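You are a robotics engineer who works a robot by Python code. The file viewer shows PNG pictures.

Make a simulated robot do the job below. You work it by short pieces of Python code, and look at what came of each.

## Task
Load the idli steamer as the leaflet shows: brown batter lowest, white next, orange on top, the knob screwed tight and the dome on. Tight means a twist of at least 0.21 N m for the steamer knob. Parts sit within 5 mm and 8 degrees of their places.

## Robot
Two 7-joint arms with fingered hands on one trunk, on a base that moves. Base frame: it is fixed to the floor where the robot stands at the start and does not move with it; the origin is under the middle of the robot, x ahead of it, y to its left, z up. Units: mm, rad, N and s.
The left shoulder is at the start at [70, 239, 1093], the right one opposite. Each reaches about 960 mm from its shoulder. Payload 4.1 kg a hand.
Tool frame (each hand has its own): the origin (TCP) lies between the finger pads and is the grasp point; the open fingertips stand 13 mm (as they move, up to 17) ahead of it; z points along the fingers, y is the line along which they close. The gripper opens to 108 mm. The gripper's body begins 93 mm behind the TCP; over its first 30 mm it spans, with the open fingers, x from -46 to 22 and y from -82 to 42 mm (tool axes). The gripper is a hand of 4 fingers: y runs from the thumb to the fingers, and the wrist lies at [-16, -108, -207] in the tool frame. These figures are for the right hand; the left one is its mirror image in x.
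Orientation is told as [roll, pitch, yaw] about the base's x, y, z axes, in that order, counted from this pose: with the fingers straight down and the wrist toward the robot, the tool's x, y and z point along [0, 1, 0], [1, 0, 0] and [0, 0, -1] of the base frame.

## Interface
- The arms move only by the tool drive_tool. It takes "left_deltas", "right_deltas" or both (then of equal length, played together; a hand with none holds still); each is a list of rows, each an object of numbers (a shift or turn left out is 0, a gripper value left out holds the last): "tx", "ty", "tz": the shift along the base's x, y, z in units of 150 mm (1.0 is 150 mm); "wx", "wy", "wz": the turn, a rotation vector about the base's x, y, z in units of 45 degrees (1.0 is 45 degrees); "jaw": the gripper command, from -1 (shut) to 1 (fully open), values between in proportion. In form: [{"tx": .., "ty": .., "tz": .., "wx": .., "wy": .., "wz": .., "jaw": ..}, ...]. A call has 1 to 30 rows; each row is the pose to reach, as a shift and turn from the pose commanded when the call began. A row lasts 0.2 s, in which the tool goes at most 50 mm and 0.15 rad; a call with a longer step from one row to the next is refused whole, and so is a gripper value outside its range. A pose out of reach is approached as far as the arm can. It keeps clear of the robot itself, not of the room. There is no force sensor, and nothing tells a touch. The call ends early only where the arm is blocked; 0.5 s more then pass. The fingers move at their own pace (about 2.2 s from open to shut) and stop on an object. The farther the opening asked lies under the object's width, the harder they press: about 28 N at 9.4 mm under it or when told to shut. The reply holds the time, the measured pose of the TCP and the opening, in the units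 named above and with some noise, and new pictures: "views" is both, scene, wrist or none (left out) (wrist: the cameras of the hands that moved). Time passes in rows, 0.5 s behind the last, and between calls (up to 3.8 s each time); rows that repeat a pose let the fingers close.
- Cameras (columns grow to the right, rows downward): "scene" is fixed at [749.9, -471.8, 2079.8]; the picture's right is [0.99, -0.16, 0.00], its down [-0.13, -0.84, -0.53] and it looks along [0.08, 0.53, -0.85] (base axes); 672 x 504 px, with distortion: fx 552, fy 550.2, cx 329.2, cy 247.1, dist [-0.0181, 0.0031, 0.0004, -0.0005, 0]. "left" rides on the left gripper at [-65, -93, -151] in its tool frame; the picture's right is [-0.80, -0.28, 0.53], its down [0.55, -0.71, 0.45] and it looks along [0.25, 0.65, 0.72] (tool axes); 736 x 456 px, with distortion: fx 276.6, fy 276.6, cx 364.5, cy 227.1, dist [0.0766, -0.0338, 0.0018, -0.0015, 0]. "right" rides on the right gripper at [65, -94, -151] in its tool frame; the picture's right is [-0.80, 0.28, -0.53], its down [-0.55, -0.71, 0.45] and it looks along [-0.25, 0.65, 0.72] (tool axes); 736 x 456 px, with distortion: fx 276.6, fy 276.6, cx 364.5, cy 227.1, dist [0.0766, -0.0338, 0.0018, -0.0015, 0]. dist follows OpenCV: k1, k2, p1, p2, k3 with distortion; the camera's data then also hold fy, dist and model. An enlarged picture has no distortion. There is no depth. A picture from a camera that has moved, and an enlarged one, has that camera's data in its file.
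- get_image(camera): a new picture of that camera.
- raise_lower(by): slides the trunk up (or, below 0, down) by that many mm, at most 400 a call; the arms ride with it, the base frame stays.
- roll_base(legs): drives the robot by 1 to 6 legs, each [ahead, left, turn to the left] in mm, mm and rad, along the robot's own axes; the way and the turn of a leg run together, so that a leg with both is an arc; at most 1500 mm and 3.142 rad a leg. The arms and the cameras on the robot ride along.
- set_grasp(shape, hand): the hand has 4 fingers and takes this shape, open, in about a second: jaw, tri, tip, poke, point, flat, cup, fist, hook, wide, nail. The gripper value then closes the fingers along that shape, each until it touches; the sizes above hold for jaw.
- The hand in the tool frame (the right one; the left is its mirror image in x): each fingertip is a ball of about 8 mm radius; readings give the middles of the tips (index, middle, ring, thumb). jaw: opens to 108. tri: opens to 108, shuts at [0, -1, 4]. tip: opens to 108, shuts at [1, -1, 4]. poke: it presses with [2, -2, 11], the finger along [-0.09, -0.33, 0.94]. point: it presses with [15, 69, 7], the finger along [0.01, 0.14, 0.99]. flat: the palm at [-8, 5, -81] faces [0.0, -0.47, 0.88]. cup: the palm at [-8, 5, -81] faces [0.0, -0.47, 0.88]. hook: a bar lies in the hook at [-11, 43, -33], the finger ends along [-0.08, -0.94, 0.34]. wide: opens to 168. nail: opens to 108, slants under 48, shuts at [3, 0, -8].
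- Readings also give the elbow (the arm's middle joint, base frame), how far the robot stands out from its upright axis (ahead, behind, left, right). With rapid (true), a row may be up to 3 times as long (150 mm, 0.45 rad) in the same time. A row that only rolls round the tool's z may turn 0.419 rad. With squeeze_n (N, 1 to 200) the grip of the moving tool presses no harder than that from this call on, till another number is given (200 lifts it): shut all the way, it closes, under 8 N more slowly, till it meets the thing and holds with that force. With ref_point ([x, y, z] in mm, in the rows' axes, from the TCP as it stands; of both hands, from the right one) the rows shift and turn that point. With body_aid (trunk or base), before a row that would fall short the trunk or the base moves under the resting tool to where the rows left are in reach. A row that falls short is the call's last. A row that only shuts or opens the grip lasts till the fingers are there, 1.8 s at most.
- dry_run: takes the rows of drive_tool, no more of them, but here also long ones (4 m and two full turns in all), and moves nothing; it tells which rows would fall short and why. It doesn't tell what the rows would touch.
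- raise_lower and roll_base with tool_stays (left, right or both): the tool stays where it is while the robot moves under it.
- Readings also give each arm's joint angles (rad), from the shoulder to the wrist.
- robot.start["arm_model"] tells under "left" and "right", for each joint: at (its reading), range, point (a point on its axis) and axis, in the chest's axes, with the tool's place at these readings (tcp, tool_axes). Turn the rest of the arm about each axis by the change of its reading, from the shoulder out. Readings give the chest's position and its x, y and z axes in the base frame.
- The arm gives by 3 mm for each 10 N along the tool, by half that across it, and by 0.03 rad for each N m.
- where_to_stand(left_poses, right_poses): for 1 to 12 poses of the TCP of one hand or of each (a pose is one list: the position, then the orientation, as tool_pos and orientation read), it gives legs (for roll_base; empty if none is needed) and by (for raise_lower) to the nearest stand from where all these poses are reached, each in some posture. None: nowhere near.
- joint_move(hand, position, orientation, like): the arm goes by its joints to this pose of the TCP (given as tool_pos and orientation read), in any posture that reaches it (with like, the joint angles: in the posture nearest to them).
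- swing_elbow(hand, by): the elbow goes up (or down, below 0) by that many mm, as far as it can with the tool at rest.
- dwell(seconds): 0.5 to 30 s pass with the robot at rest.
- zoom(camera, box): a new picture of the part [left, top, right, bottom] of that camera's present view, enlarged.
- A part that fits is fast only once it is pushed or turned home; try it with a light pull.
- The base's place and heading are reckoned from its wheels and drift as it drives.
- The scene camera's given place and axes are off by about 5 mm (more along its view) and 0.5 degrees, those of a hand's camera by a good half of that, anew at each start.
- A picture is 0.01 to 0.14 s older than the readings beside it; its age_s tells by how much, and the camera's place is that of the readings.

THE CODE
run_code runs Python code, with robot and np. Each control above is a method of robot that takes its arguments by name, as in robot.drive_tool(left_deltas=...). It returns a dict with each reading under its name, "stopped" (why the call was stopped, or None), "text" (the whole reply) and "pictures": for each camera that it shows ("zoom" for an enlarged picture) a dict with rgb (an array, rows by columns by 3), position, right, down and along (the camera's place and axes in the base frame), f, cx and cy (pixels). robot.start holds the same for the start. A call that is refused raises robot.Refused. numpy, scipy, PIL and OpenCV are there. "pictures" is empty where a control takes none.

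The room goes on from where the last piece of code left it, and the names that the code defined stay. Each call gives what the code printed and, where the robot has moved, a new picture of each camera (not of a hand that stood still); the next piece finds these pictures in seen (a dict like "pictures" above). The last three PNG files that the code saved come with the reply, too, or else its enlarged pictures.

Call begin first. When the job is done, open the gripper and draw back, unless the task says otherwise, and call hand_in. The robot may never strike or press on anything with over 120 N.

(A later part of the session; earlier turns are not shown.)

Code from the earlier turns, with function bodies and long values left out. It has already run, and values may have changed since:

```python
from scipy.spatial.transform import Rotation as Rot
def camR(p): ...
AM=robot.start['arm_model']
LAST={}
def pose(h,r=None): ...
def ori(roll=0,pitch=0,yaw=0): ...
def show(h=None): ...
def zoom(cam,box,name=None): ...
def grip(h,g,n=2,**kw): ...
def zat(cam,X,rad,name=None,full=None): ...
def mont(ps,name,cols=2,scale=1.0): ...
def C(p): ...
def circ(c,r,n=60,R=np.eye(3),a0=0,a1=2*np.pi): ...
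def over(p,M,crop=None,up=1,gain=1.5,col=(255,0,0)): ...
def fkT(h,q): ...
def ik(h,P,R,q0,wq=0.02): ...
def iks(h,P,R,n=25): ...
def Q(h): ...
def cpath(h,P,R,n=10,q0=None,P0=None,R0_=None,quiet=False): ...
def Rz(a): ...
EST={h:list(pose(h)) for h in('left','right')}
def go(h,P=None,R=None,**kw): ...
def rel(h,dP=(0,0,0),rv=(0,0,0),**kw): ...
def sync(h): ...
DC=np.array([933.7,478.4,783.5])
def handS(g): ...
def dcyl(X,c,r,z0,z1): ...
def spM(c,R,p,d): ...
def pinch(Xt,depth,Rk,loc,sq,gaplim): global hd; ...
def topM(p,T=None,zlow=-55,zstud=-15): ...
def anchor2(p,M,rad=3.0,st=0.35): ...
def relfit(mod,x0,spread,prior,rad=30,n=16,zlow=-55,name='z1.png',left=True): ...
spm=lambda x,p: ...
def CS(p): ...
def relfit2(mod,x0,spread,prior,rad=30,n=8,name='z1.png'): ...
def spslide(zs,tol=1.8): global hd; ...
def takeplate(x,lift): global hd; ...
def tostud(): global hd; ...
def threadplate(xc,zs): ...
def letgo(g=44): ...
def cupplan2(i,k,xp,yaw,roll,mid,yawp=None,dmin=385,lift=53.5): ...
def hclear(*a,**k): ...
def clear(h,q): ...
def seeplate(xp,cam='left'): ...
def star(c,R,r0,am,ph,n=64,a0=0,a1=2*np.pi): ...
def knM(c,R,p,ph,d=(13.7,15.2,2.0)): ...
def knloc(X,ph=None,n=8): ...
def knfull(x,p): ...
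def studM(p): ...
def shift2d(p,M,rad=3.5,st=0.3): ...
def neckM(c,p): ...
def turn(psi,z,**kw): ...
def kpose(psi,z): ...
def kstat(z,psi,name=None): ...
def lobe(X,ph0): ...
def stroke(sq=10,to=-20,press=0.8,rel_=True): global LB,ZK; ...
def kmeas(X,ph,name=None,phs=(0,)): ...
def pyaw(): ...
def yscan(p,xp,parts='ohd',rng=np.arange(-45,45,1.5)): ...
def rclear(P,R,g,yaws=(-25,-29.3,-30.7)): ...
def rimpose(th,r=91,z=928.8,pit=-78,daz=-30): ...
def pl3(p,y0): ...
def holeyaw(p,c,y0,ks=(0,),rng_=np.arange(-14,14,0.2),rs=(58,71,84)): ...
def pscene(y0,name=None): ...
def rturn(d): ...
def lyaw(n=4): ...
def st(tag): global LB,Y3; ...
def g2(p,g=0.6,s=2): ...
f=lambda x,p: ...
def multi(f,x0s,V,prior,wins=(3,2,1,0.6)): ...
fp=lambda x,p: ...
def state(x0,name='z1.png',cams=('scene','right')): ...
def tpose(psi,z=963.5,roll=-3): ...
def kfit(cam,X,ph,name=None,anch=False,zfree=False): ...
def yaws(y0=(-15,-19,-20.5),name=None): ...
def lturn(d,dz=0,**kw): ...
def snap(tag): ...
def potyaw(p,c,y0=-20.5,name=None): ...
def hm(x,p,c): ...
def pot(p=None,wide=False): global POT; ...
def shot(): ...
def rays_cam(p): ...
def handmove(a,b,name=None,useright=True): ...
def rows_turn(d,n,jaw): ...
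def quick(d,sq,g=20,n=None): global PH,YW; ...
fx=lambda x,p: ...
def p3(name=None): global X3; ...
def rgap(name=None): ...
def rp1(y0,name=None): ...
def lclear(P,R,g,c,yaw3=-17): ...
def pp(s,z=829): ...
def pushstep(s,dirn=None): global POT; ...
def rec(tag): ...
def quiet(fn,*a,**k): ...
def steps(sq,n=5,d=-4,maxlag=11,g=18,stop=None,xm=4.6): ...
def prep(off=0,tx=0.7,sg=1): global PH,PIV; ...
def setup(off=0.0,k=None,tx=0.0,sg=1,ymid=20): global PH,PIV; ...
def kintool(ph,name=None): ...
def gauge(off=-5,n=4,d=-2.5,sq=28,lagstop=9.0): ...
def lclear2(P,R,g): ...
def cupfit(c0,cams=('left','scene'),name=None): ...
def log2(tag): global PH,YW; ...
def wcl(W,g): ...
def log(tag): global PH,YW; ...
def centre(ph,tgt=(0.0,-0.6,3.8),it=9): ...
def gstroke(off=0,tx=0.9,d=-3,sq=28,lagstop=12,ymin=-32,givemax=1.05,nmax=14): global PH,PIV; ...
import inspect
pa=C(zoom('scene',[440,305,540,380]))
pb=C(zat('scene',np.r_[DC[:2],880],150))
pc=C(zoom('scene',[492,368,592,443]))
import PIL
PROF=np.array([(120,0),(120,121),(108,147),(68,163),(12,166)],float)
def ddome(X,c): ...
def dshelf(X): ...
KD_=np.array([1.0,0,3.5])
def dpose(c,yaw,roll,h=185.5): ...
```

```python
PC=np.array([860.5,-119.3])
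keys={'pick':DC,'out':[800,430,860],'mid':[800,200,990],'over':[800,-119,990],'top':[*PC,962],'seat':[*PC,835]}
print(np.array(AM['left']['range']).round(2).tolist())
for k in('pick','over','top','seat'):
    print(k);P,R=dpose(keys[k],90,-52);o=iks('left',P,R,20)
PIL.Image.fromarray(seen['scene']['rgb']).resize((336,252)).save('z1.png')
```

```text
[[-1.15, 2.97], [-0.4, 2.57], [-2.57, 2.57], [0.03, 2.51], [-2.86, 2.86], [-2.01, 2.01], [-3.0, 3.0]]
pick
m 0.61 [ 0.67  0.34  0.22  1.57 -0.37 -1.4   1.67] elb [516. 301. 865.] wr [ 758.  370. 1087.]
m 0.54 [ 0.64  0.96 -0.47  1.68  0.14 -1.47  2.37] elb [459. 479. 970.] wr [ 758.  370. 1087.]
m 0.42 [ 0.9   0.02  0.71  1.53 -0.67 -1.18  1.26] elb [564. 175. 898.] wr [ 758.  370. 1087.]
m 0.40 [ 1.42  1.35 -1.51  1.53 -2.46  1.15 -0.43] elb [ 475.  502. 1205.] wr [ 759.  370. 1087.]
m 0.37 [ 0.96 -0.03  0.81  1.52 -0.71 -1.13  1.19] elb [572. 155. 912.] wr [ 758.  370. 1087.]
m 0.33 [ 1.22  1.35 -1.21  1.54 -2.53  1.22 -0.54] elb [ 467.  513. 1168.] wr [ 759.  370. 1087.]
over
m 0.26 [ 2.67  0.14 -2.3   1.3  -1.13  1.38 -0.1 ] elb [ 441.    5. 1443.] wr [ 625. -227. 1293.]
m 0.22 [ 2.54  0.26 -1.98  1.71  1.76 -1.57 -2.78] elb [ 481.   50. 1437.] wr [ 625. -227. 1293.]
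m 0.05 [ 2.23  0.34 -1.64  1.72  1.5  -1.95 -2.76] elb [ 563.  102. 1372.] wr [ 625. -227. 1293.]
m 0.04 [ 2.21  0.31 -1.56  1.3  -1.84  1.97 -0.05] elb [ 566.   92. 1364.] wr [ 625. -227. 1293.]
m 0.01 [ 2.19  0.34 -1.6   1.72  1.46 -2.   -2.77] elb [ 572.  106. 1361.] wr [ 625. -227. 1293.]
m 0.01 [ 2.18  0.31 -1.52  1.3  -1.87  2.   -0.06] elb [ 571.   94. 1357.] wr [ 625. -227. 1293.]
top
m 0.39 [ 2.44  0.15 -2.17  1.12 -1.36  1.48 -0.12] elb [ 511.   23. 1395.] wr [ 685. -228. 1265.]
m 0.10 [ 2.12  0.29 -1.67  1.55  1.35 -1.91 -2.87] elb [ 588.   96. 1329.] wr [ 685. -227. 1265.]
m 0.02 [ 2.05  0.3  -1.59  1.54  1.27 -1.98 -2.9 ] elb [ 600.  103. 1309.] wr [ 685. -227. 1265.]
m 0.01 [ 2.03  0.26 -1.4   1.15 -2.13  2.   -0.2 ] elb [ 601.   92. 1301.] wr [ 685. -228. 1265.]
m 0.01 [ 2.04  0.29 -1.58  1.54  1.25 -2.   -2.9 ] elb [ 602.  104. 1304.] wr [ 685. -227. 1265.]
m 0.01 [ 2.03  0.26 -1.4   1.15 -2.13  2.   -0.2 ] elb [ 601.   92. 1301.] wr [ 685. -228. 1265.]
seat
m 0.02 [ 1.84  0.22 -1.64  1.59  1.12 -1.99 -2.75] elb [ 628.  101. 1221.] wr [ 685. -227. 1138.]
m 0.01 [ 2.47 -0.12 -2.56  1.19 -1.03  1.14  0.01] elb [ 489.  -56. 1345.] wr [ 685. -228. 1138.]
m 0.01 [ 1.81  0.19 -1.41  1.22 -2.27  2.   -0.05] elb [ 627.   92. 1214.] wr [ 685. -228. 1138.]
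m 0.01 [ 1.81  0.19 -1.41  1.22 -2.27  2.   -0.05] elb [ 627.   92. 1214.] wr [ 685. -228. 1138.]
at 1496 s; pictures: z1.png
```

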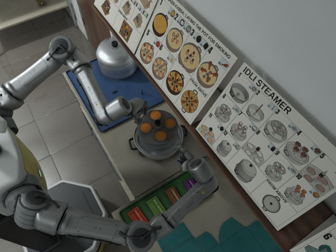

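```python
rg=np.array(AM['left']['range'])
def bestq(P,R,q0s):
    out=[]
    for q0 in q0s:
        q,e=ik('left',P,R,np.array(q0,float),0.003)
        if e<0.01: out.append((np.minimum(q-rg[:,0],rg[:,1]-q).min(),q))
    return out
q0s=[[1.9,0.5,-1.6,1.8,1.3,-1.6,2.6],[2.2,0.4,-1.9,1.7,1.4,-1.5,2.6],[1.5,0.6,-1.2,1.7,1.0,-1.7,2.6]]
for roll in(-50,-58):
  for yaw in(35,45,55,65):
    for k,c in(('over',[790,-110,990]),('top',[840,-119,957]),('seat',[*PC,835])):
        P,R=dpose(c,yaw,roll);o=bestq(P,R,q0s);S=handS(36);X=P+S[:,:3]@R.T
        if o:
            m,q=max(o,key=lambda t:t[0]);print(roll,yaw,k,'m %.2f'%m,q,'shelf hand',round((dshelf(X)-S[:,3]).min()),clear('left',q))
        else: print(roll,yaw,k,'none')
PIL.Image.fromarray(seen['scene']['rgb']).resize((168,126)).save('z1.png')
```

```text
-50 35 over m 0.32 [ 1.61  0.69 -1.08  2.17  0.78 -1.69  2.63] shelf hand 47 [ 38. 245. 342. 269.]
-50 35 top m 0.42 [ 1.56  0.66 -1.15  2.04  0.68 -1.56  2.58] shelf hand 15 [  9. 195. 323. 230.]
-50 35 seat m 0.35 [ 1.38  0.61 -1.3   1.99  0.43 -1.45  2.65] shelf hand 103 [ 92. 174. 234. 162.]
-50 45 over m 0.15 [ 1.66  0.62 -1.12  2.14  0.8  -1.86  2.78] shelf hand 52 [ 48. 255. 351. 269.]
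-50 45 top m 0.27 [ 1.61  0.59 -1.19  2.01  0.69 -1.73  2.73] shelf hand 24 [ 14. 205. 332. 230.]
-50 45 seat m 0.21 [ 1.44  0.54 -1.34  1.96  0.46 -1.63  2.79] shelf hand 105 [ 98. 185. 234. 161.]
-50 55 over m 0.01 [ 1.79  0.59 -1.24  2.1   0.91 -1.94  2.99] shelf hand 57 [ 58. 265. 380. 269.]
-50 55 top m 0.11 [ 1.66  0.51 -1.22  1.95  0.73 -1.89  2.86] shelf hand 31 [ 21. 215. 340. 230.]
-50 55 seat m 0.08 [ 1.48  0.47 -1.37  1.91  0.51 -1.8   2.92] shelf hand 101 [ 97. 195. 234. 161.]
-50 65 over none
-50 65 top none
-50 65 seat m 0.01 [ 1.48  0.36 -1.33  1.82  0.53 -1.97  2.99] shelf hand 94 [ 89. 198. 234. 161.]
-58 35 over m 0.29 [ 1.53  0.7  -1.09  2.22  0.61 -1.65  2.71] shelf hand 48 [ 40. 247. 320. 269.]
-58 35 top m 0.33 [ 1.49  0.67 -1.15  2.08  0.52 -1.51  2.67] shelf hand 22 [ 15. 197. 300. 230.]
-58 35 seat m 0.27 [ 1.3   0.62 -1.3   2.    0.26 -1.39  2.74] shelf hand 115 [106. 176. 216. 162.]
-58 45 over m 0.15 [ 1.6   0.62 -1.14  2.2   0.63 -1.84  2.85] shelf hand 53 [ 50. 257. 332. 269.]
-58 45 top m 0.19 [ 1.55  0.6  -1.2   2.05  0.53 -1.7   2.81] shelf hand 30 [ 20. 207. 313. 230.]
-58 45 seat m 0.12 [ 1.37  0.55 -1.36  1.98  0.28 -1.59  2.88] shelf hand 120 [112. 187. 226. 162.]
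-58 55 over none
-58 55 top m 0.06 [ 1.61  0.52 -1.24  2.    0.57 -1.88  2.94] shelf hand 37 [ 27. 218. 322. 230.]
-58 55 seat m 0.01 [ 1.42  0.47 -1.38  1.93  0.33 -1.78  2.99] shelf hand 121 [116. 197. 228. 161.]
-58 65 over none
-58 65 top none
-58 65 seat m 0.01 [ 1.38  0.34 -1.31  1.83  0.3  -1.98  2.99] shelf hand 115 [110. 199. 212. 161.]
at 1496 s; pictures: z1.png
```

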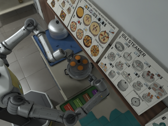

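```python
q0s=[[1.9,0.5,-1.6,1.8,1.3,-1.6,0.3],[1.5,0.9,-1.2,1.7,0.5,-1.0,0.3],[1.5,0.9,-1.5,1.7,-0.5,-1.0,0.3],[1.8,0.9,-1.5,1.7,-0.5,-0.7,0.8],[1.2,0.9,-1.0,1.7,-1.0,-0.7,1.0]]
for roll in(55,65,75):
  P,R=dpose(DC,-90,roll);S=handS(56);X=P+S[:,:3]@R.T;d=ddome(X,DC)-S[:,3];print('roll',roll,'dome',np.sort(d)[:4].round(),S[np.argsort(d)[:4]].round().tolist(),'cam',d[-2:].round())
  for yaw in(-70,-90,-110):
    for k,c in(('pick',DC),('top',[*PC,962]),('seat',[*PC,835])):
        P,R=dpose(c,yaw,roll);o=bestq(P,R,q0s);S=handS(36);X=P+S[:,:3]@R.T
        if o:
            m,q=max(o,key=lambda t:t[0]);print('  ',yaw,k,'m %.2f'%m,q,'shelf hand',round((dshelf(X)-S[:,3]).min()),clear('left',q),fkT('left',q)[2][3].round())
        else: print(roll,yaw,k,'none')
PIL.Image.fromarray(seen['scene']['rgb']).resize((168,126)).save('z1.png')
```

```text
roll 55 dome [11. 13. 15. 18.] [[0.0, 36.0, 4.0, 8.0], [1.0, -36.0, 3.0, 8.0], [0.0, 40.0, -3.0, 9.0], [0.0, -41.0, -8.0, 9.0]] cam [ 85. 110.]
   -70 pick m 1.13 [ 0.88  1.43 -1.07  1.29 -0.6   0.42  0.96] shelf hand 99 [100. 127. 193. 546.] [ 410.  545. 1126.]
   -70 top m 0.60 [ 1.66  0.6  -1.22  1.91  0.69 -1.3   0.23] shelf hand 11 [  0. 200. 347. 206.] [ 633.  259. 1211.]
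   -70 seat m 0.58 [ 1.49  0.56 -1.38  1.94  0.42 -1.24  0.36] shelf hand 102 [ 95. 200. 245. 125.] [ 639.  265. 1136.]
   -90 pick m 1.05 [ 1.14  1.41 -1.52  1.09 -0.01  0.81  0.34] shelf hand 79 [ 80. 127. 193. 541.] [ 441.  530. 1153.]
   -90 top m 0.56 [ 1.83  0.82 -1.5   1.96  0.81 -0.72  0.15] shelf hand 20 [ 14. 200. 372. 215.] [ 597.  316. 1281.]
   -90 seat m 0.60 [ 1.89  0.74 -1.96  1.91  0.17 -0.53  0.83] shelf hand 106 [ 96. 200. 245. 138.] [ 605.  287. 1286.]
   -110 pick m 0.48 [ 1.27  1.15 -1.91  0.52  0.25  1.46  0.11] shelf hand 52 [ 53. 127. 193. 524.] [ 519.  475. 1129.]
   -110 top m 0.91 [ 1.89  0.87 -1.66  1.55 -0.8   0.33  1.59] shelf hand 20 [ 19. 200. 372. 226.] [ 584.  330. 1299.]
   -110 seat m 0.77 [ 1.75  0.82 -1.8   1.64 -0.71  0.08  1.38] shelf hand 72 [ 68. 200. 245. 153.] [ 605.  328. 1246.]
roll 65 dome [11. 12. 14. 16.] [[0.0, 36.0, 4.0, 8.0], [1.0, -36.0, 3.0, 8.0], [0.0, 40.0, -3.0, 9.0], [0.0, -41.0, -8.0, 9.0]] cam [71. 94.]
   -70 pick m 1.15 [ 0.65  1.38 -0.8   1.36 -0.63  0.29  0.78] shelf hand 134 [131. 127. 165. 548.] [ 391.  550. 1084.]
   -70 top m 0.56 [ 1.66  0.6  -1.31  1.95  0.49 -1.33  0.26] shelf hand 19 [  8. 200. 344. 201.] [ 635.  257. 1207.]
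   -70 seat m 0.57 [ 1.46  0.53 -1.44  1.94  0.21 -1.31  0.35] shelf hand 117 [114. 200. 217. 122.] [ 639.  258. 1118.]
   -90 pick m 1.15 [ 0.93  1.42 -1.27  1.19  0.07  0.71  0.11] shelf hand 116 [116. 127. 165. 545.] [ 418.  542. 1124.]
   -90 top m 0.56 [ 2.08  0.81 -1.94  1.95  0.25 -0.56  0.75] shelf hand 29 [ 22. 200. 344. 211.] [ 568.  293. 1354.]
   -90 seat m 0.57 [ 1.77  0.74 -1.88  1.94 -0.01 -0.71  0.76] shelf hand 124 [115. 200. 217. 137.] [ 616.  298. 1245.]
   -110 pick m 0.62 [ 1.17  1.21 -1.72  0.65  0.26  1.36 -0.05] shelf hand 88 [ 89. 127. 165. 530.] [ 496.  495. 1117.]
   -110 top m 0.80 [ 1.91  0.9  -1.76  1.68 -0.69  0.06  1.39] shelf hand 29 [ 28. 200. 344. 224.] [ 577.  340. 1305.]
   -110 seat m 0.78 [ 1.67  0.84 -1.77  1.73 -0.63 -0.13  1.12] shelf hand 103 [104. 200. 217. 154.] [ 605.  343. 1219.]
roll 75 dome [11. 12. 13. 14.] [[0.0, 36.0, 4.0, 8.0], [1.0, -36.0, 3.0, 8.0], [0.0, 40.0, -3.0, 9.0], [0.0, -41.0, -8.0, 9.0]] cam [57. 80.]
   -70 pick m 1.13 [ 0.46  1.25 -0.51  1.38 -0.72  0.24  0.59] shelf hand 160 [153. 127. 136. 546.] [ 377.  543. 1022.]
   -70 top m 0.55 [ 1.62  0.57 -1.36  1.97  0.28 -1.37  0.24] shelf hand 28 [ 16. 200. 315. 195.] [ 638.  253. 1188.]
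   -70 seat m 0.60 [ 1.39  0.49 -1.45  1.92 -0.01 -1.36  0.29] shelf hand 133 [132. 200. 188. 119.] [ 637.  252. 1086.]
   -90 pick m 1.19 [ 0.69  1.35 -0.94  1.22  0.05  0.66 -0.08] shelf hand 151 [152. 127. 136. 546.] [ 401.  546. 1077.]
   -90 top m 0.52 [ 1.95  0.81 -1.85  1.99  0.06 -0.73  0.69] shelf hand 38 [ 29. 200. 315. 206.] [ 587.  305. 1313.]
   -90 seat m 0.57 [ 1.67  0.72 -1.84  1.94 -0.2  -0.85  0.71] shelf hand 141 [134. 200. 188. 136.] [ 623.  303. 1206.]
   -110 pick m 0.67 [ 1.06  1.22 -1.57  0.71  0.31  1.33 -0.21] shelf hand 125 [125. 127. 136. 533.] [ 482.  503. 1097.]
   -110 top m 0.74 [ 1.81  0.92 -1.73  1.77 -0.59 -0.15  1.1 ] shelf hand 37 [ 36. 200. 315. 221.] [ 582.  354. 1276.]
   -110 seat m 0.75 [ 1.51  0.84 -1.65  1.77 -0.69 -0.26  0.94] shelf hand 133 [128. 200. 188. 152.] [ 606.  358. 1168.]
at 1496 s; pictures: z1.png
```

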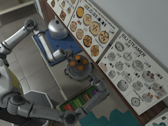

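```python
def simway(way,q=None,start=None,g=50,pr=True):
    q=Q('left') if q is None else q;Pp,Rp=start or EST['left']
    for P,R in way:
        q,c,e=cpath('left',P,R,8,q,Pp,Rp,quiet=True);hs=[];rv=Rot.from_matrix(R@Rp.T).as_rotvec()
        for s in np.linspace(0,1,12):
            Pi=Pp+(P-Pp)*s;Ri=Rot.from_rotvec(rv*s).as_matrix()@Rp;S=handS(g);X=Pi+S[:,:3]@Ri.T;r=S[:,3]
            hs.append([(dshelf(X)-r).min(),(ddome(X,DC)-r).min(),(np.minimum(dcyl(X,np.r_[PC,0],100,780,945),dcyl(X,np.r_[PC,0],17,780,973))-r).min()])
        if pr: print(np.round(P),'arm',c,'hand shelf/dome/stack',np.min(hs,0).round(),'e %.3f'%e,'q',q,'elb',fkT('left',q)[2][3].round())
        Pp,Rp=P,R
    return q
YP,RL=-35,68
Pk,Rk=dpose(DC,YP,RL)
W0=[(np.array([750,60,1040.]),Rz(20)@ori(0,0,0)),(np.array([770,220,1030.]),Rz(YP)@ori(20,0,0)),(Pk-Rk[:,2]*130+[0,0,15],Rk)]
q=simway(W0+[(Pk,Rk)])
W1=[dpose(DC+[0,0,35],YP,RL),dpose([800,430,870],YP-5,RL),dpose([790,200,992],-60,RL),dpose([785,-110,992],-85,RL),dpose([795,-119,958],-85,RL),dpose([850,-119,958],-85,RL),dpose([*PC,835],-85,RL)]
q=simway(W1,q,(Pk,Rk),36)
PIL.Image.fromarray(seen['scene']['rgb']).resize((168,126)).save('z1.png')
```

```text
[ 750.   60. 1040.] arm [ 83. 223. 242. 221.] hand shelf/dome/stack [ 99. 333.  47.] e 0.000 q [ 1.88  0.99 -1.57  2.27  1.27 -1.53  2.04] elb [ 562.  368. 1303.]
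[ 770.  220. 1030.] arm [ 88. 243. 265. 370.] hand shelf/dome/stack [ 93. 210. 132.] e 0.000 q [ 1.76  1.46 -1.69  2.33  1.07 -0.95  0.74] elb [ 438.  503. 1276.]
[ 862.  377. 1033.] arm [ 84. 170. 220. 473.] hand shelf/dome/stack [ 85.  92. 229.] e 0.000 q [ 1.53  1.46 -1.84  2.12  0.11 -1.1   0.66] elb [ 442.  518. 1227.]
[932. 475. 969.] arm [ 94. 100. 157. 537.] hand shelf/dome/stack [ 95.  11. 319.] e 0.000 q [ 1.37  1.41 -1.83  1.71 -0.06 -0.75  0.79] elb [ 454.  519. 1190.]
[ 932.  475. 1004.] arm [100. 100. 161. 537.] hand shelf/dome/stack [104.  11. 375.] e 0.000 q [ 1.44  1.44 -1.84  1.74  0.02 -0.75  0.71] elb [ 446.  520. 1207.]
[ 798.  427. 1056.] arm [ 92. 118. 198. 539.] hand shelf/dome/stack [ 97.  46. 384.] e 0.000 q [ 1.52  1.75 -1.85  2.26  0.02 -0.88  0.61] elb [ 337.  552. 1241.]
[ 787.  198. 1178.] arm [ 59. 243. 258. 475.] hand shelf/dome/stack [ 60. 115. 292.] e 0.000 q [ 1.87  1.5  -1.71  2.46  0.46 -1.03  0.4 ] elb [ 422.  504. 1294.]
[ 781. -110. 1178.] arm [ 66. 271. 365. 259.] hand shelf/dome/stack [ 60. 305. 202.] e 0.000 q [ 1.95  0.86 -1.61  2.23  0.46 -1.    0.49] elb [ 578.  318. 1320.]
[ 791. -119. 1144.] arm [ 72. 266. 331. 226.] hand shelf/dome/stack [ 75. 516. 168.] e 0.000 q [ 1.88  0.81 -1.63  2.2   0.36 -1.02  0.52] elb [ 595.  307. 1295.]
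[ 846. -119. 1144.] arm [ 32. 211. 331. 206.] hand shelf/dome/stack [ 41. 493. 161.] e 0.000 q [ 1.85  0.79 -1.64  2.04  0.37 -0.88  0.46] elb [ 600.  305. 1284.]
[ 857. -120. 1021.] arm [ 40. 200. 208. 132.] hand shelf/dome/stack [ 41. 440.  39.] e 0.000 q [ 1.61  0.7  -1.69  1.97  0.06 -0.92  0.53] elb [ 627.  300. 1187.]
at 1496 s; pictures: z1.png
```

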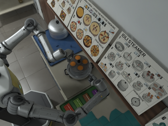

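```python
sync('right');Pr,Rr=EST['right'];q,c,e=cpath('right',Pr+[-10,-55,0],Rr)
if c.min()>15 and e<0.01:
    rel('right',[-10,-55,0]);show('right')
sync('left')
grip('left',58,n=1,squeeze_n=28)
for w in W0:
    go('left',*w);show('left');print(clear('left',Q('left')))
pl=C(zat('left',DC+[0,0,180],60));ps=C(zat('scene',DC+[0,0,180],60))
def dkM(x,p,R=np.eye(3)):
    c=np.array(x[:3]);v=(p['position']-c)@R;a=np.arctan2(v[1],v[0]);n=R[:,2]
    M=[circ(c,16.8,40,R),circ(c-n*15,18.3,14,R,a-1.3,a+1.3)]
    for s in(-1,1):
        e=R@[np.cos(a+s*1.52),np.sin(a+s*1.52),0]
        M.append(np.array([np.r_[c+e*18.5-n*t,n] for t in np.linspace(3,13,6)]))
        M.append(np.array([np.r_[c+e*12-n*t,n] for t in np.linspace(20,25,3)]))
    return np.vstack(M)
mont([over(p,dkM(DC+[0,0,192],p),None,1,1.6) for p in(pl,ps)],'z1.png')
```

```text
right path clear [ 68. 109.  86. 204.] ikerr 0.000 q [ 0.91  1.   -0.66  0.99 -1.22  1.51 -1.44]
right [ 871.06 -332.16  925.9 ] [ -0.86  77.64 -95.36] gap 16.5 tip q [ 0.9   1.01 -0.66  1.01 -1.21  1.51 -1.43] elb [ 509.82 -548.73 1037.3 ]
left [ 749.33   56.72 1044.3 ] [-0.06 -0.11 20.14] gap 56.1 tip q [ 1.88  0.97 -1.55  2.26  1.28 -1.55  2.04] elb [ 560.37  367.57 1302.1 ]
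[ 93. 261. 280. 394.]
left [ 771.81  221.   1027.1 ] [ 20.05  -0.17 -35.38] gap 56.1 tip q [ 1.74  1.45 -1.66  2.33  1.06 -0.96  0.74] elb [ 440.93  508.98 1273.2 ]
[ 91. 244. 267. 508.]
left [ 865.14  377.15 1032.3 ] [ 67.72   0.   -34.86] gap 56.1 tip q [ 1.55  1.45 -1.85  2.13  0.13 -1.11  0.65] elb [ 441.93  521.59 1225.7 ]
[ 88. 171. 224. 542.]
at 1504 s; pictures: scene, right, left, z1.png
```

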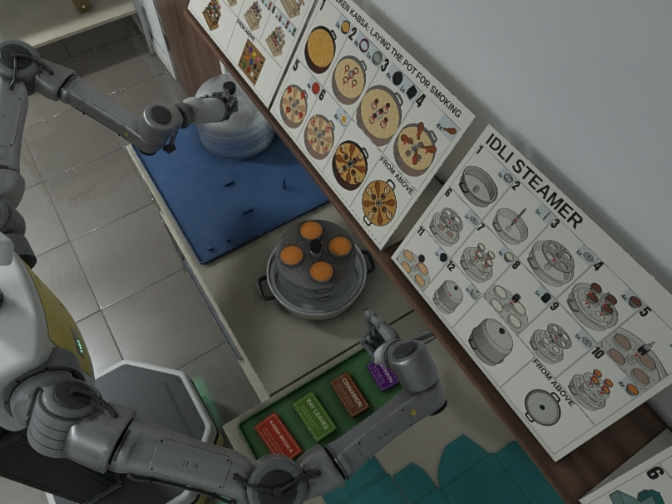

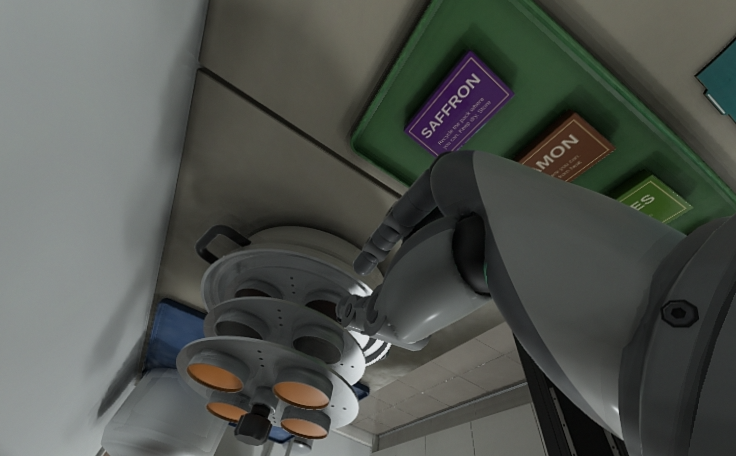

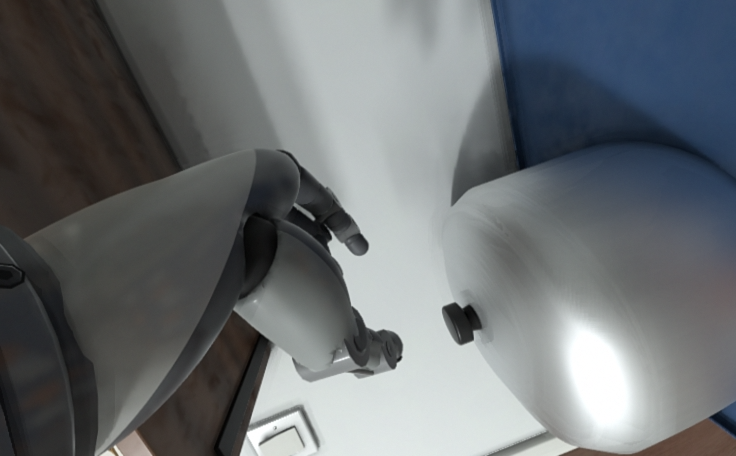

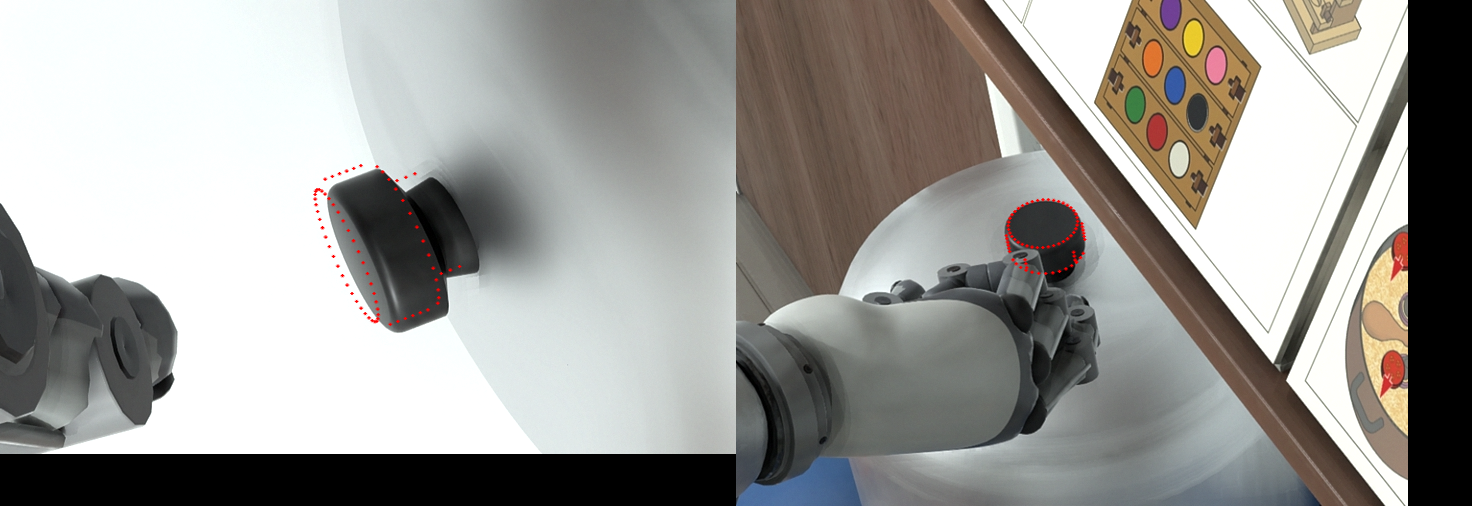

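```python
def sor(prof,c,R,p):
    """prof rows: r,z,nr,nz -> outline points with tangents"""
    o=(p['position']-c)@R;d=np.hypot(o[0],o[1]);a=np.arctan2(o[1],o[0]);r,z,nr,nz=prof.T
    cs=np.clip((r+nz/nr*(z-o[2]))/d,-1,1);out=[]
    for s in(-1,1):
        ph=a+s*np.arccos(cs);e=np.c_[np.cos(ph),np.sin(ph)];X=np.c_[e*r[:,None],z];N=np.c_[e*nr[:,None],nz];t=np.cross(N,X-o);t/=np.linalg.norm(t,axis=1)[:,None]
        out.append(np.c_[X@R.T+c,t@R.T])
    return np.vstack(out)
def rimout(c,r,fr,R,p,a0,a1,n,up=1):
    """outline on a rounded edge (torus of tube radius fr, centre circle r at c), azimuth counted from the camera side"""
    o=(p['position']-c)@R;a=np.arctan2(o[1],o[0]);ph=a+np.linspace(a0,a1,n);e=np.c_[np.cos(ph),np.sin(ph),0*ph];X=e*r;T=np.c_[-np.sin(ph),np.cos(ph),0*ph]
    N=np.cross(T,X-o);N/=np.linalg.norm(N,axis=1)[:,None];N*=np.sign((N*(e*0.3+[0,0,up])).sum(1))[:,None]
    return np.c_[(X+fr*N)@R.T+c,T@R.T]
def dk2(x,p,R=np.eye(3),fr=2.5):
    c=np.array(x[:3]);rh,H,rn=x[3:6];n=R[:,2]
    side=np.array([(rh,-t,1,0) for t in np.linspace(3.5,H-3.5,7)]+[(rn,-t,1,0) for t in np.linspace(H+5,H+9,3)])
    return np.vstack([sor(side,c,R,p),rimout(c-n*fr,rh-fr,fr,R,p,1.6,4.68,22),rimout(c-n*(H-fr),rh-fr,fr,R,p,-1.5,-0.85,5,-1),rimout(c-n*(H-fr),rh-fr,fr,R,p,0.85,1.5,5,-1)])
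s,x=multi(dk2,[np.r_[DC+[a,b,192+z],18.5,15,12] for a,b in((0,0),(-2,2),(2,-2)) for z in(-3,0)],[pl],[4,4,4,0.2,1,1]);print(s,x)
V1=[pl]
go('left',Pk-Rk[:,2]*55+[0,0,8],Rk);show('left')
pl2=C(zat('left',DC+[0,0,178],45))
s2,x2=multi(dk2,[x+[a,b,z,0,0,0] for a,b in((0,0),(-2,2),(2,-2)) for z in(-2,0,2)],[pl2],[4,4,4,0.2,1,1]);print(s2,x2)
s3,x3=multi(dk2,[x,x2],[pl,pl2],[4,4,4,2,1,1]);print(s3,x3)
mont([over(pl,dk2(x,pl),None,1,1.4),over(pl2,dk2(x2,pl2),None,1,1.4)],'z1.png')
```

```text
1.0 [930.04 478.51 973.72  18.55  14.61  11.47]
left [899.62 433.56 998.5 ] [ 68.07   0.11 -34.75] gap 56.1 tip q [ 1.45  1.45 -1.83  1.93  0.03 -0.93  0.7 ] elb [ 442.54  524.81 1204.6 ]
1.0 [931.03 479.3  973.52  18.5   14.71  11.41]
1.0 [931.02 479.29 973.5   18.55  14.71  11.44]
at 1505 s; pictures: scene, left, z1.png
```

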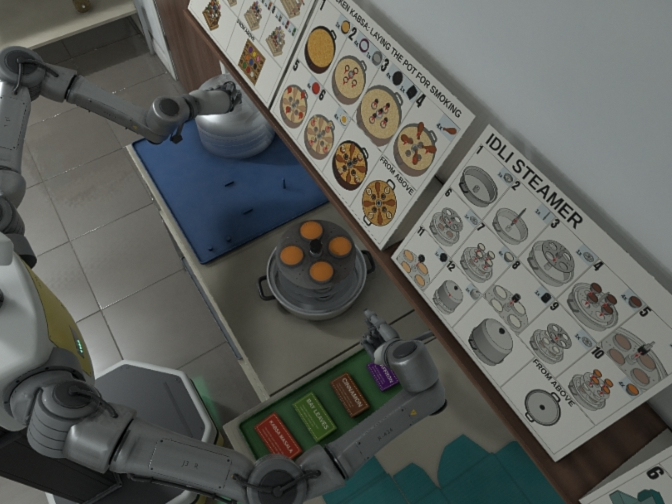

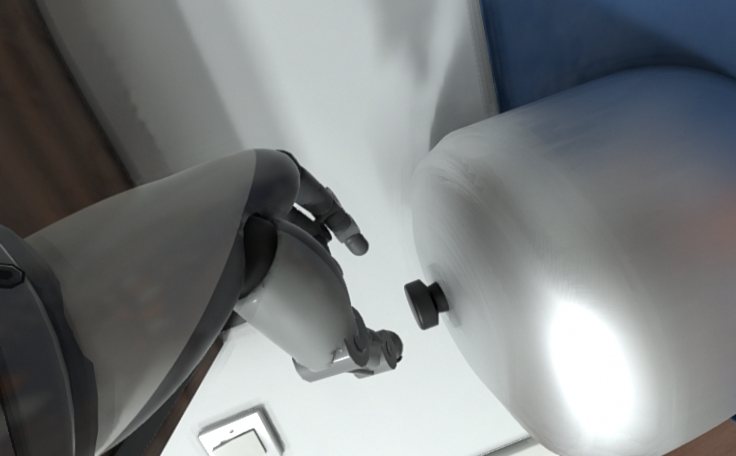

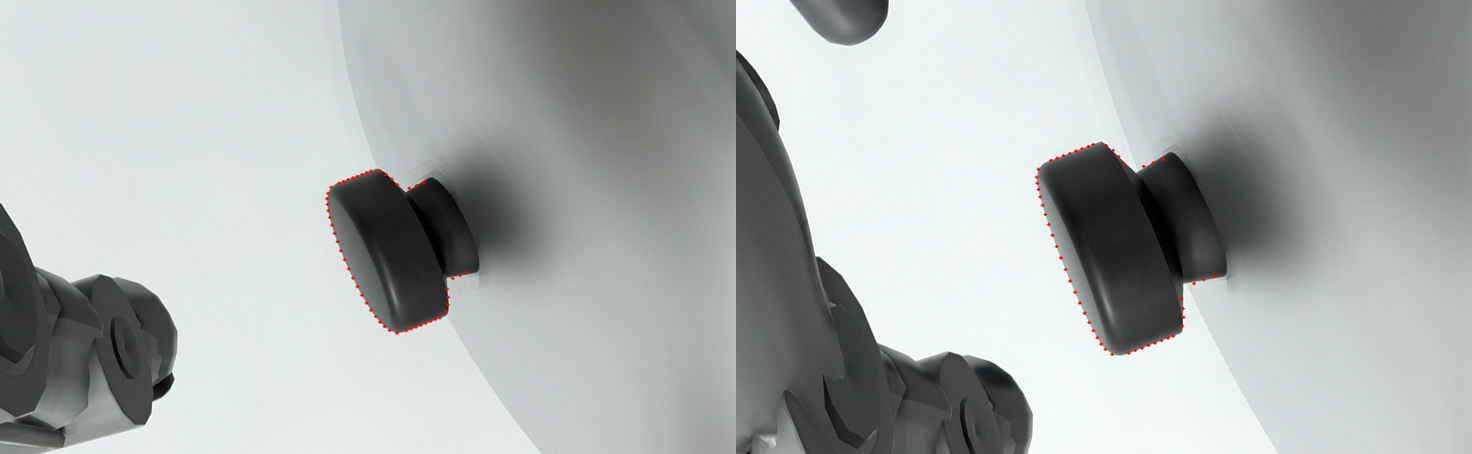

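```python
DK=x3.copy();DC=np.r_[DK[:2],781.5]
KD_=np.array([0.5,0,2.2])
Pk,Rk=dpose(DC,YP,RL,h=184.2);print(Pk)
go('left',Pk-Rk[:,2]*8+[0,0,1],Rk,step=15);
def dkfit(X0,name=None,R=np.eye(3)):
    p=C(zat('left',X0-[0,0,10],45));f=lambda x,p:dk2(np.r_[x,DK[3:]],p,R)
    s,x=multi(f,[X0+d for d in([0,0,0],[2,0,0],[-2,0,0],[0,2,0],[0,-2,0],[0,0,2],[0,0,-2])],[p],[3,3,3],wins=(2,1,0.6))
    Pm,Rm=pose('left');kt=(x-R[:,2]*7.8-Pm)@Rm;fb=np.array(LAST['left_fingertips'])[[0,3]]@Rm.T+Pm
    print('knob top',x.round(1),'%.2f'%s,'in tool',kt.round(1),'balls under top',(x[2]-fb[:,2]).round(1),'gap',LAST['left_finger_gap'])
    if name: mont([over(p,np.vstack([f(x,p)]+[circ(t,8,20,camR(p)) for t in fb]),None,1,1.4)],name)
    return x,kt
x,kt=dkfit(DK[:3]);
rel('left',EST['left'][1]@(kt-KD_),step=10);show('left')
x,kt=dkfit(x,'z1.png');print(LAST['left_fingertips'])
```

```text
[929.74 477.46 966.06]
knob top [931.3 480.5 973.3] 0.95 in tool [ 0.4 -1.8 12.2] balls under top [5.  0.8] gap 56.1
left [929.29 477.35 967.7 ] [ 68.07   0.11 -34.75] gap 56.1 tip q [ 1.37  1.41 -1.83  1.73 -0.06 -0.78  0.78] elb [ 448.84  525.83 1185.2 ]
knob top [931.6 480.9 973.7] 0.93 in tool [-0.  -0.1  4.6] balls under top [7.4 3.3] gap 56.1
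[[-0.1, 36.5, 3.3], [9.3, -4.0, -51.1], [27.8, -8.3, -59.8], [4.0, -37.5, 2.7]]
at 1507 s; pictures: scene, left, z1.png
```

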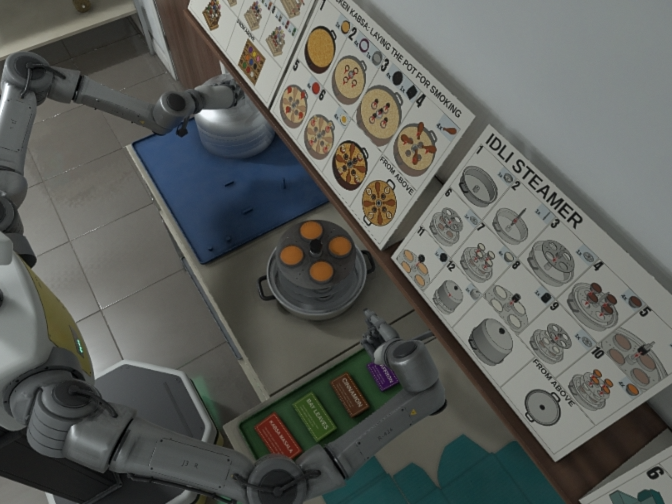

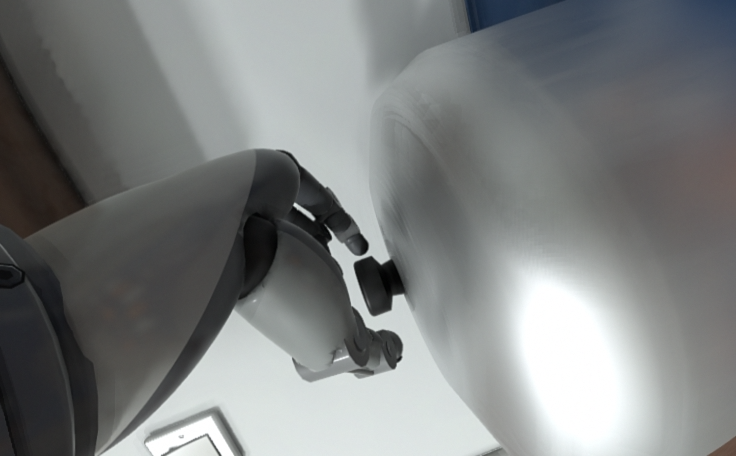

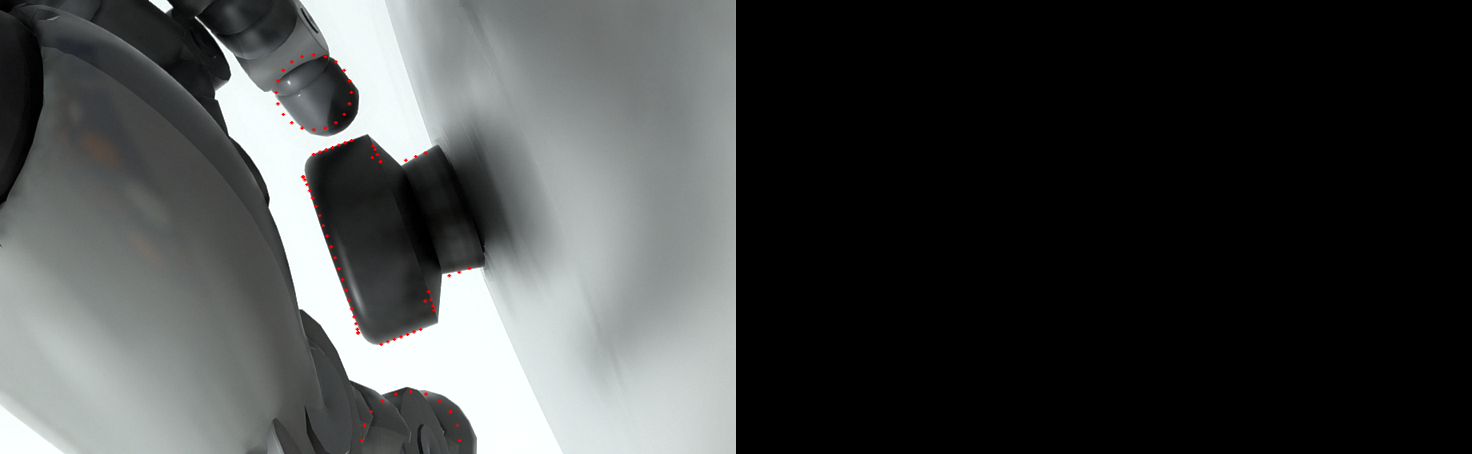

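```python
KD_=np.array([1.7,0,2.5])
rel('left',EST['left'][1]@(kt-KD_),step=10,free=False);grip('left',44,n=1);show('left')
x,kt=dkfit(x,'z1.png');print(LAST['left_fingertips'])
```

```text
left [930.37 479.38 964.2 ] [ 68.07   0.11 -34.75] gap 44.6 tip q [ 1.36  1.41 -1.82  1.72 -0.07 -0.77  0.78] elb [ 449.41  525.91 1184.  ]
knob top [929.5 480.7 973.2] 0.91 in tool [ 1.3 -1.5  0. ] balls under top [10.7  6.8] gap 44.6
[[-0.2, 29.5, 3.8], [9.2, -3.7, -50.4], [27.8, -8.3, -59.8], [3.6, -30.1, 3.2]]
at 1509 s; pictures: scene, left, z1.png
```

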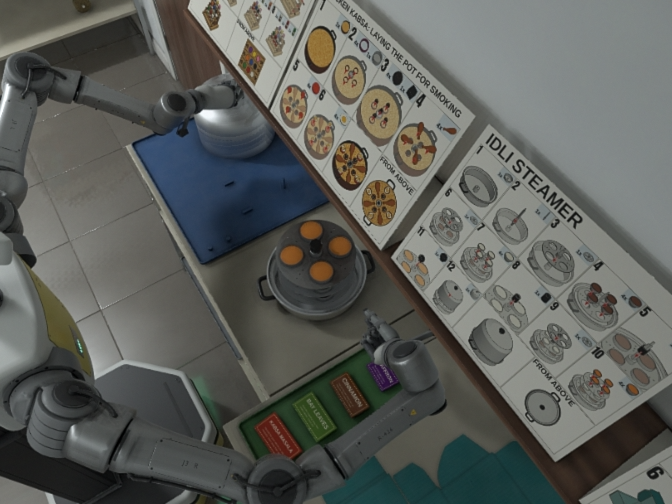

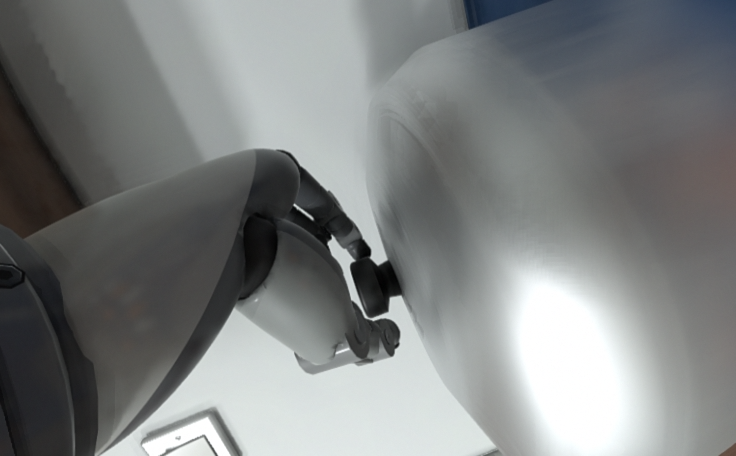

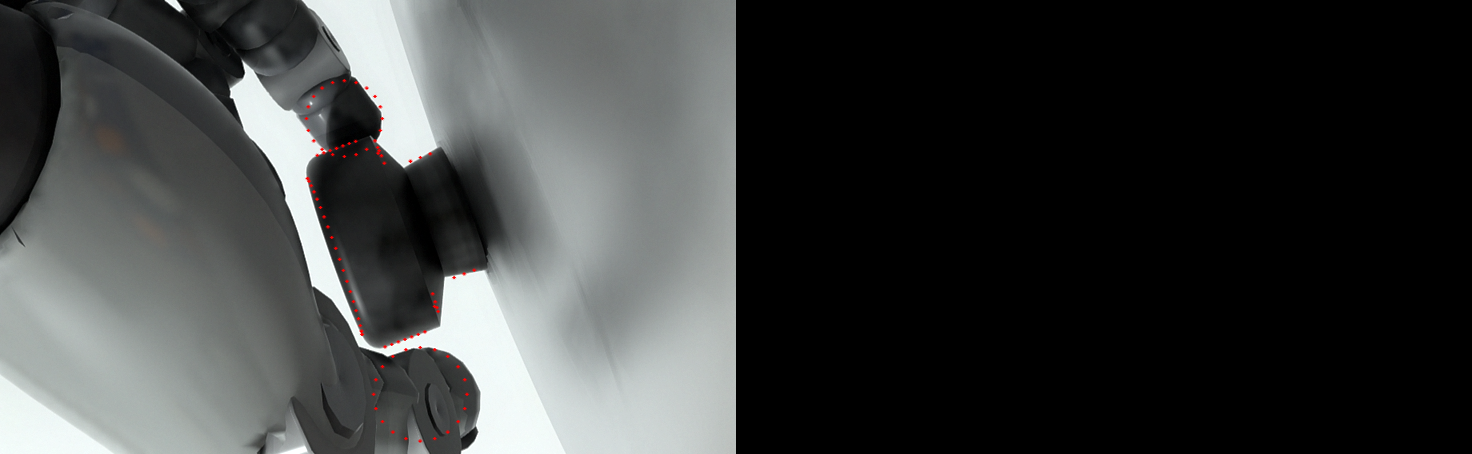

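```python
grip('left',24,n=1,squeeze_n=7);x,kt=dkfit(x);print(LAST['left_fingertips'])
grip('left',20,n=2,squeeze_n=28);x,kt=dkfit(x,'z1.png');print(LAST['left_fingertips']);show('left')
```

```text
knob top [929.4 480.9 973.7] 0.67 in tool [ 1.8 -2.  -0.1] balls under top [11.7  9.4] gap 32.9
[[-0.2, 24.2, 5.3], [8.5, -4.1, -55.6], [26.9, -7.3, -63.6], [1.3, -24.3, 3.1]]
knob top [924.7 478.7 972.4] 0.70 in tool [-1.4 -3.8 -3.7] balls under top [9.  8.8] gap 28.4
[[0.3, 22.8, 3.8], [8.8, -2.3, -63.5], [27.4, -5.2, -71.2], [0.1, -22.7, 2.4]]
left [930.12 479.82 964.5 ] [ 68.12  -0.17 -34.69] gap 28.4 tip q [ 1.36  1.41 -1.82  1.72 -0.07 -0.77  0.79] elb [ 450.57  526.83 1188.1 ]
at 1511 s; pictures: scene, left, z1.png
```

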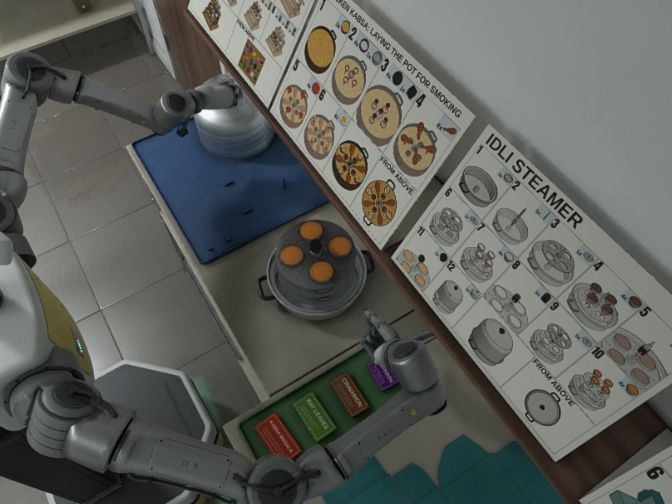

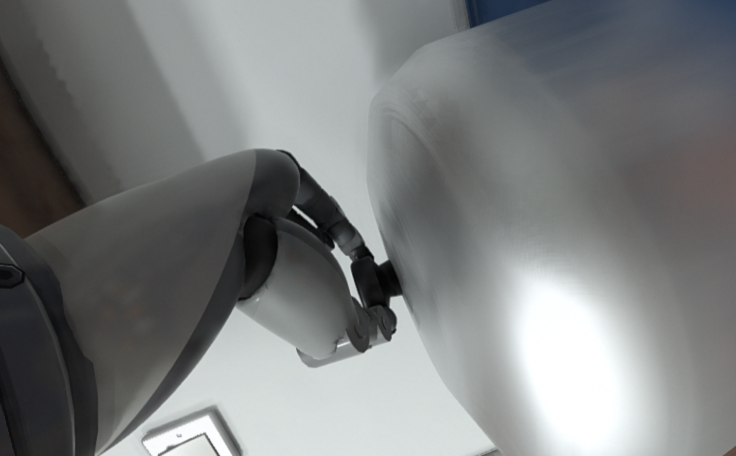

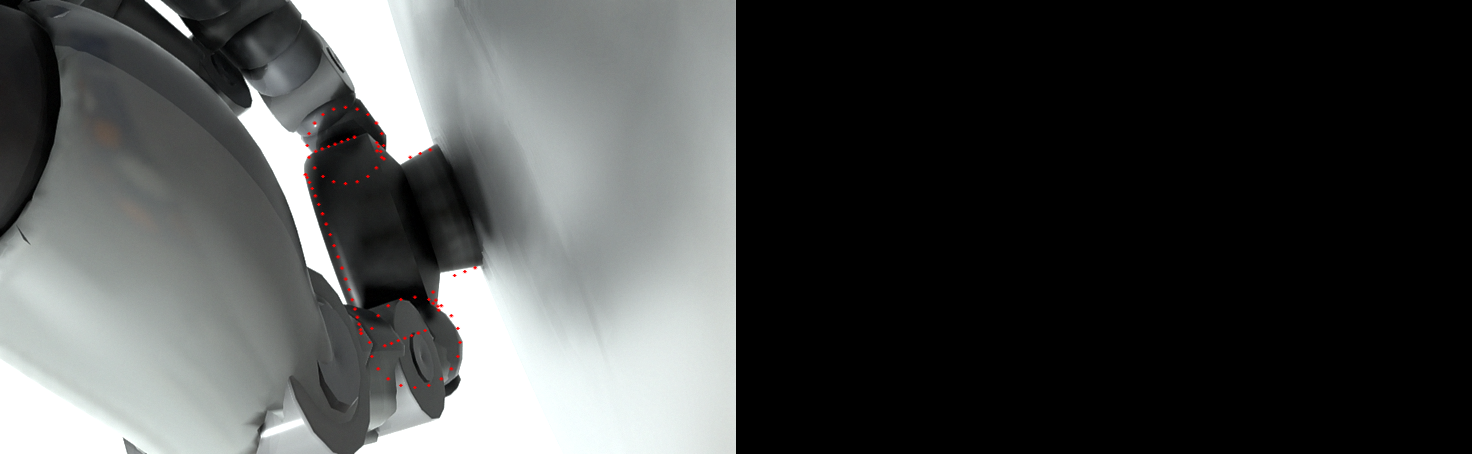

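```python
def lsnap():
    return C(zoom('left',[310,235,450,345]))
A0=lsnap();S0=C(zat('scene',DC+[0,0,90],150))
rel('left',[0,0,12],step=4,free=False);show('left');print(LAST['left_fingertips'])
A1=lsnap();S1=C(zat('scene',DC+[0,0,90],150))
mont([A0['rgb'],A1['rgb']],'z1.png');mont([S0['rgb'],S1['rgb']],'z2.png')
```

```text
left [929.71 479.12 974.8 ] [ 67.95  -0.11 -34.8 ] gap 29.8 tip q [ 1.38  1.42 -1.82  1.73 -0.04 -0.77  0.76] elb [ 446.63  528.83 1192.1 ]
[[-3.7, 22.7, 5.5], [8.8, -2.3, -63.5], [27.4, -5.2, -71.2], [0.1, -22.7, 2.4]]
at 1513 s; pictures: scene, left, z1.png, z2.png
```

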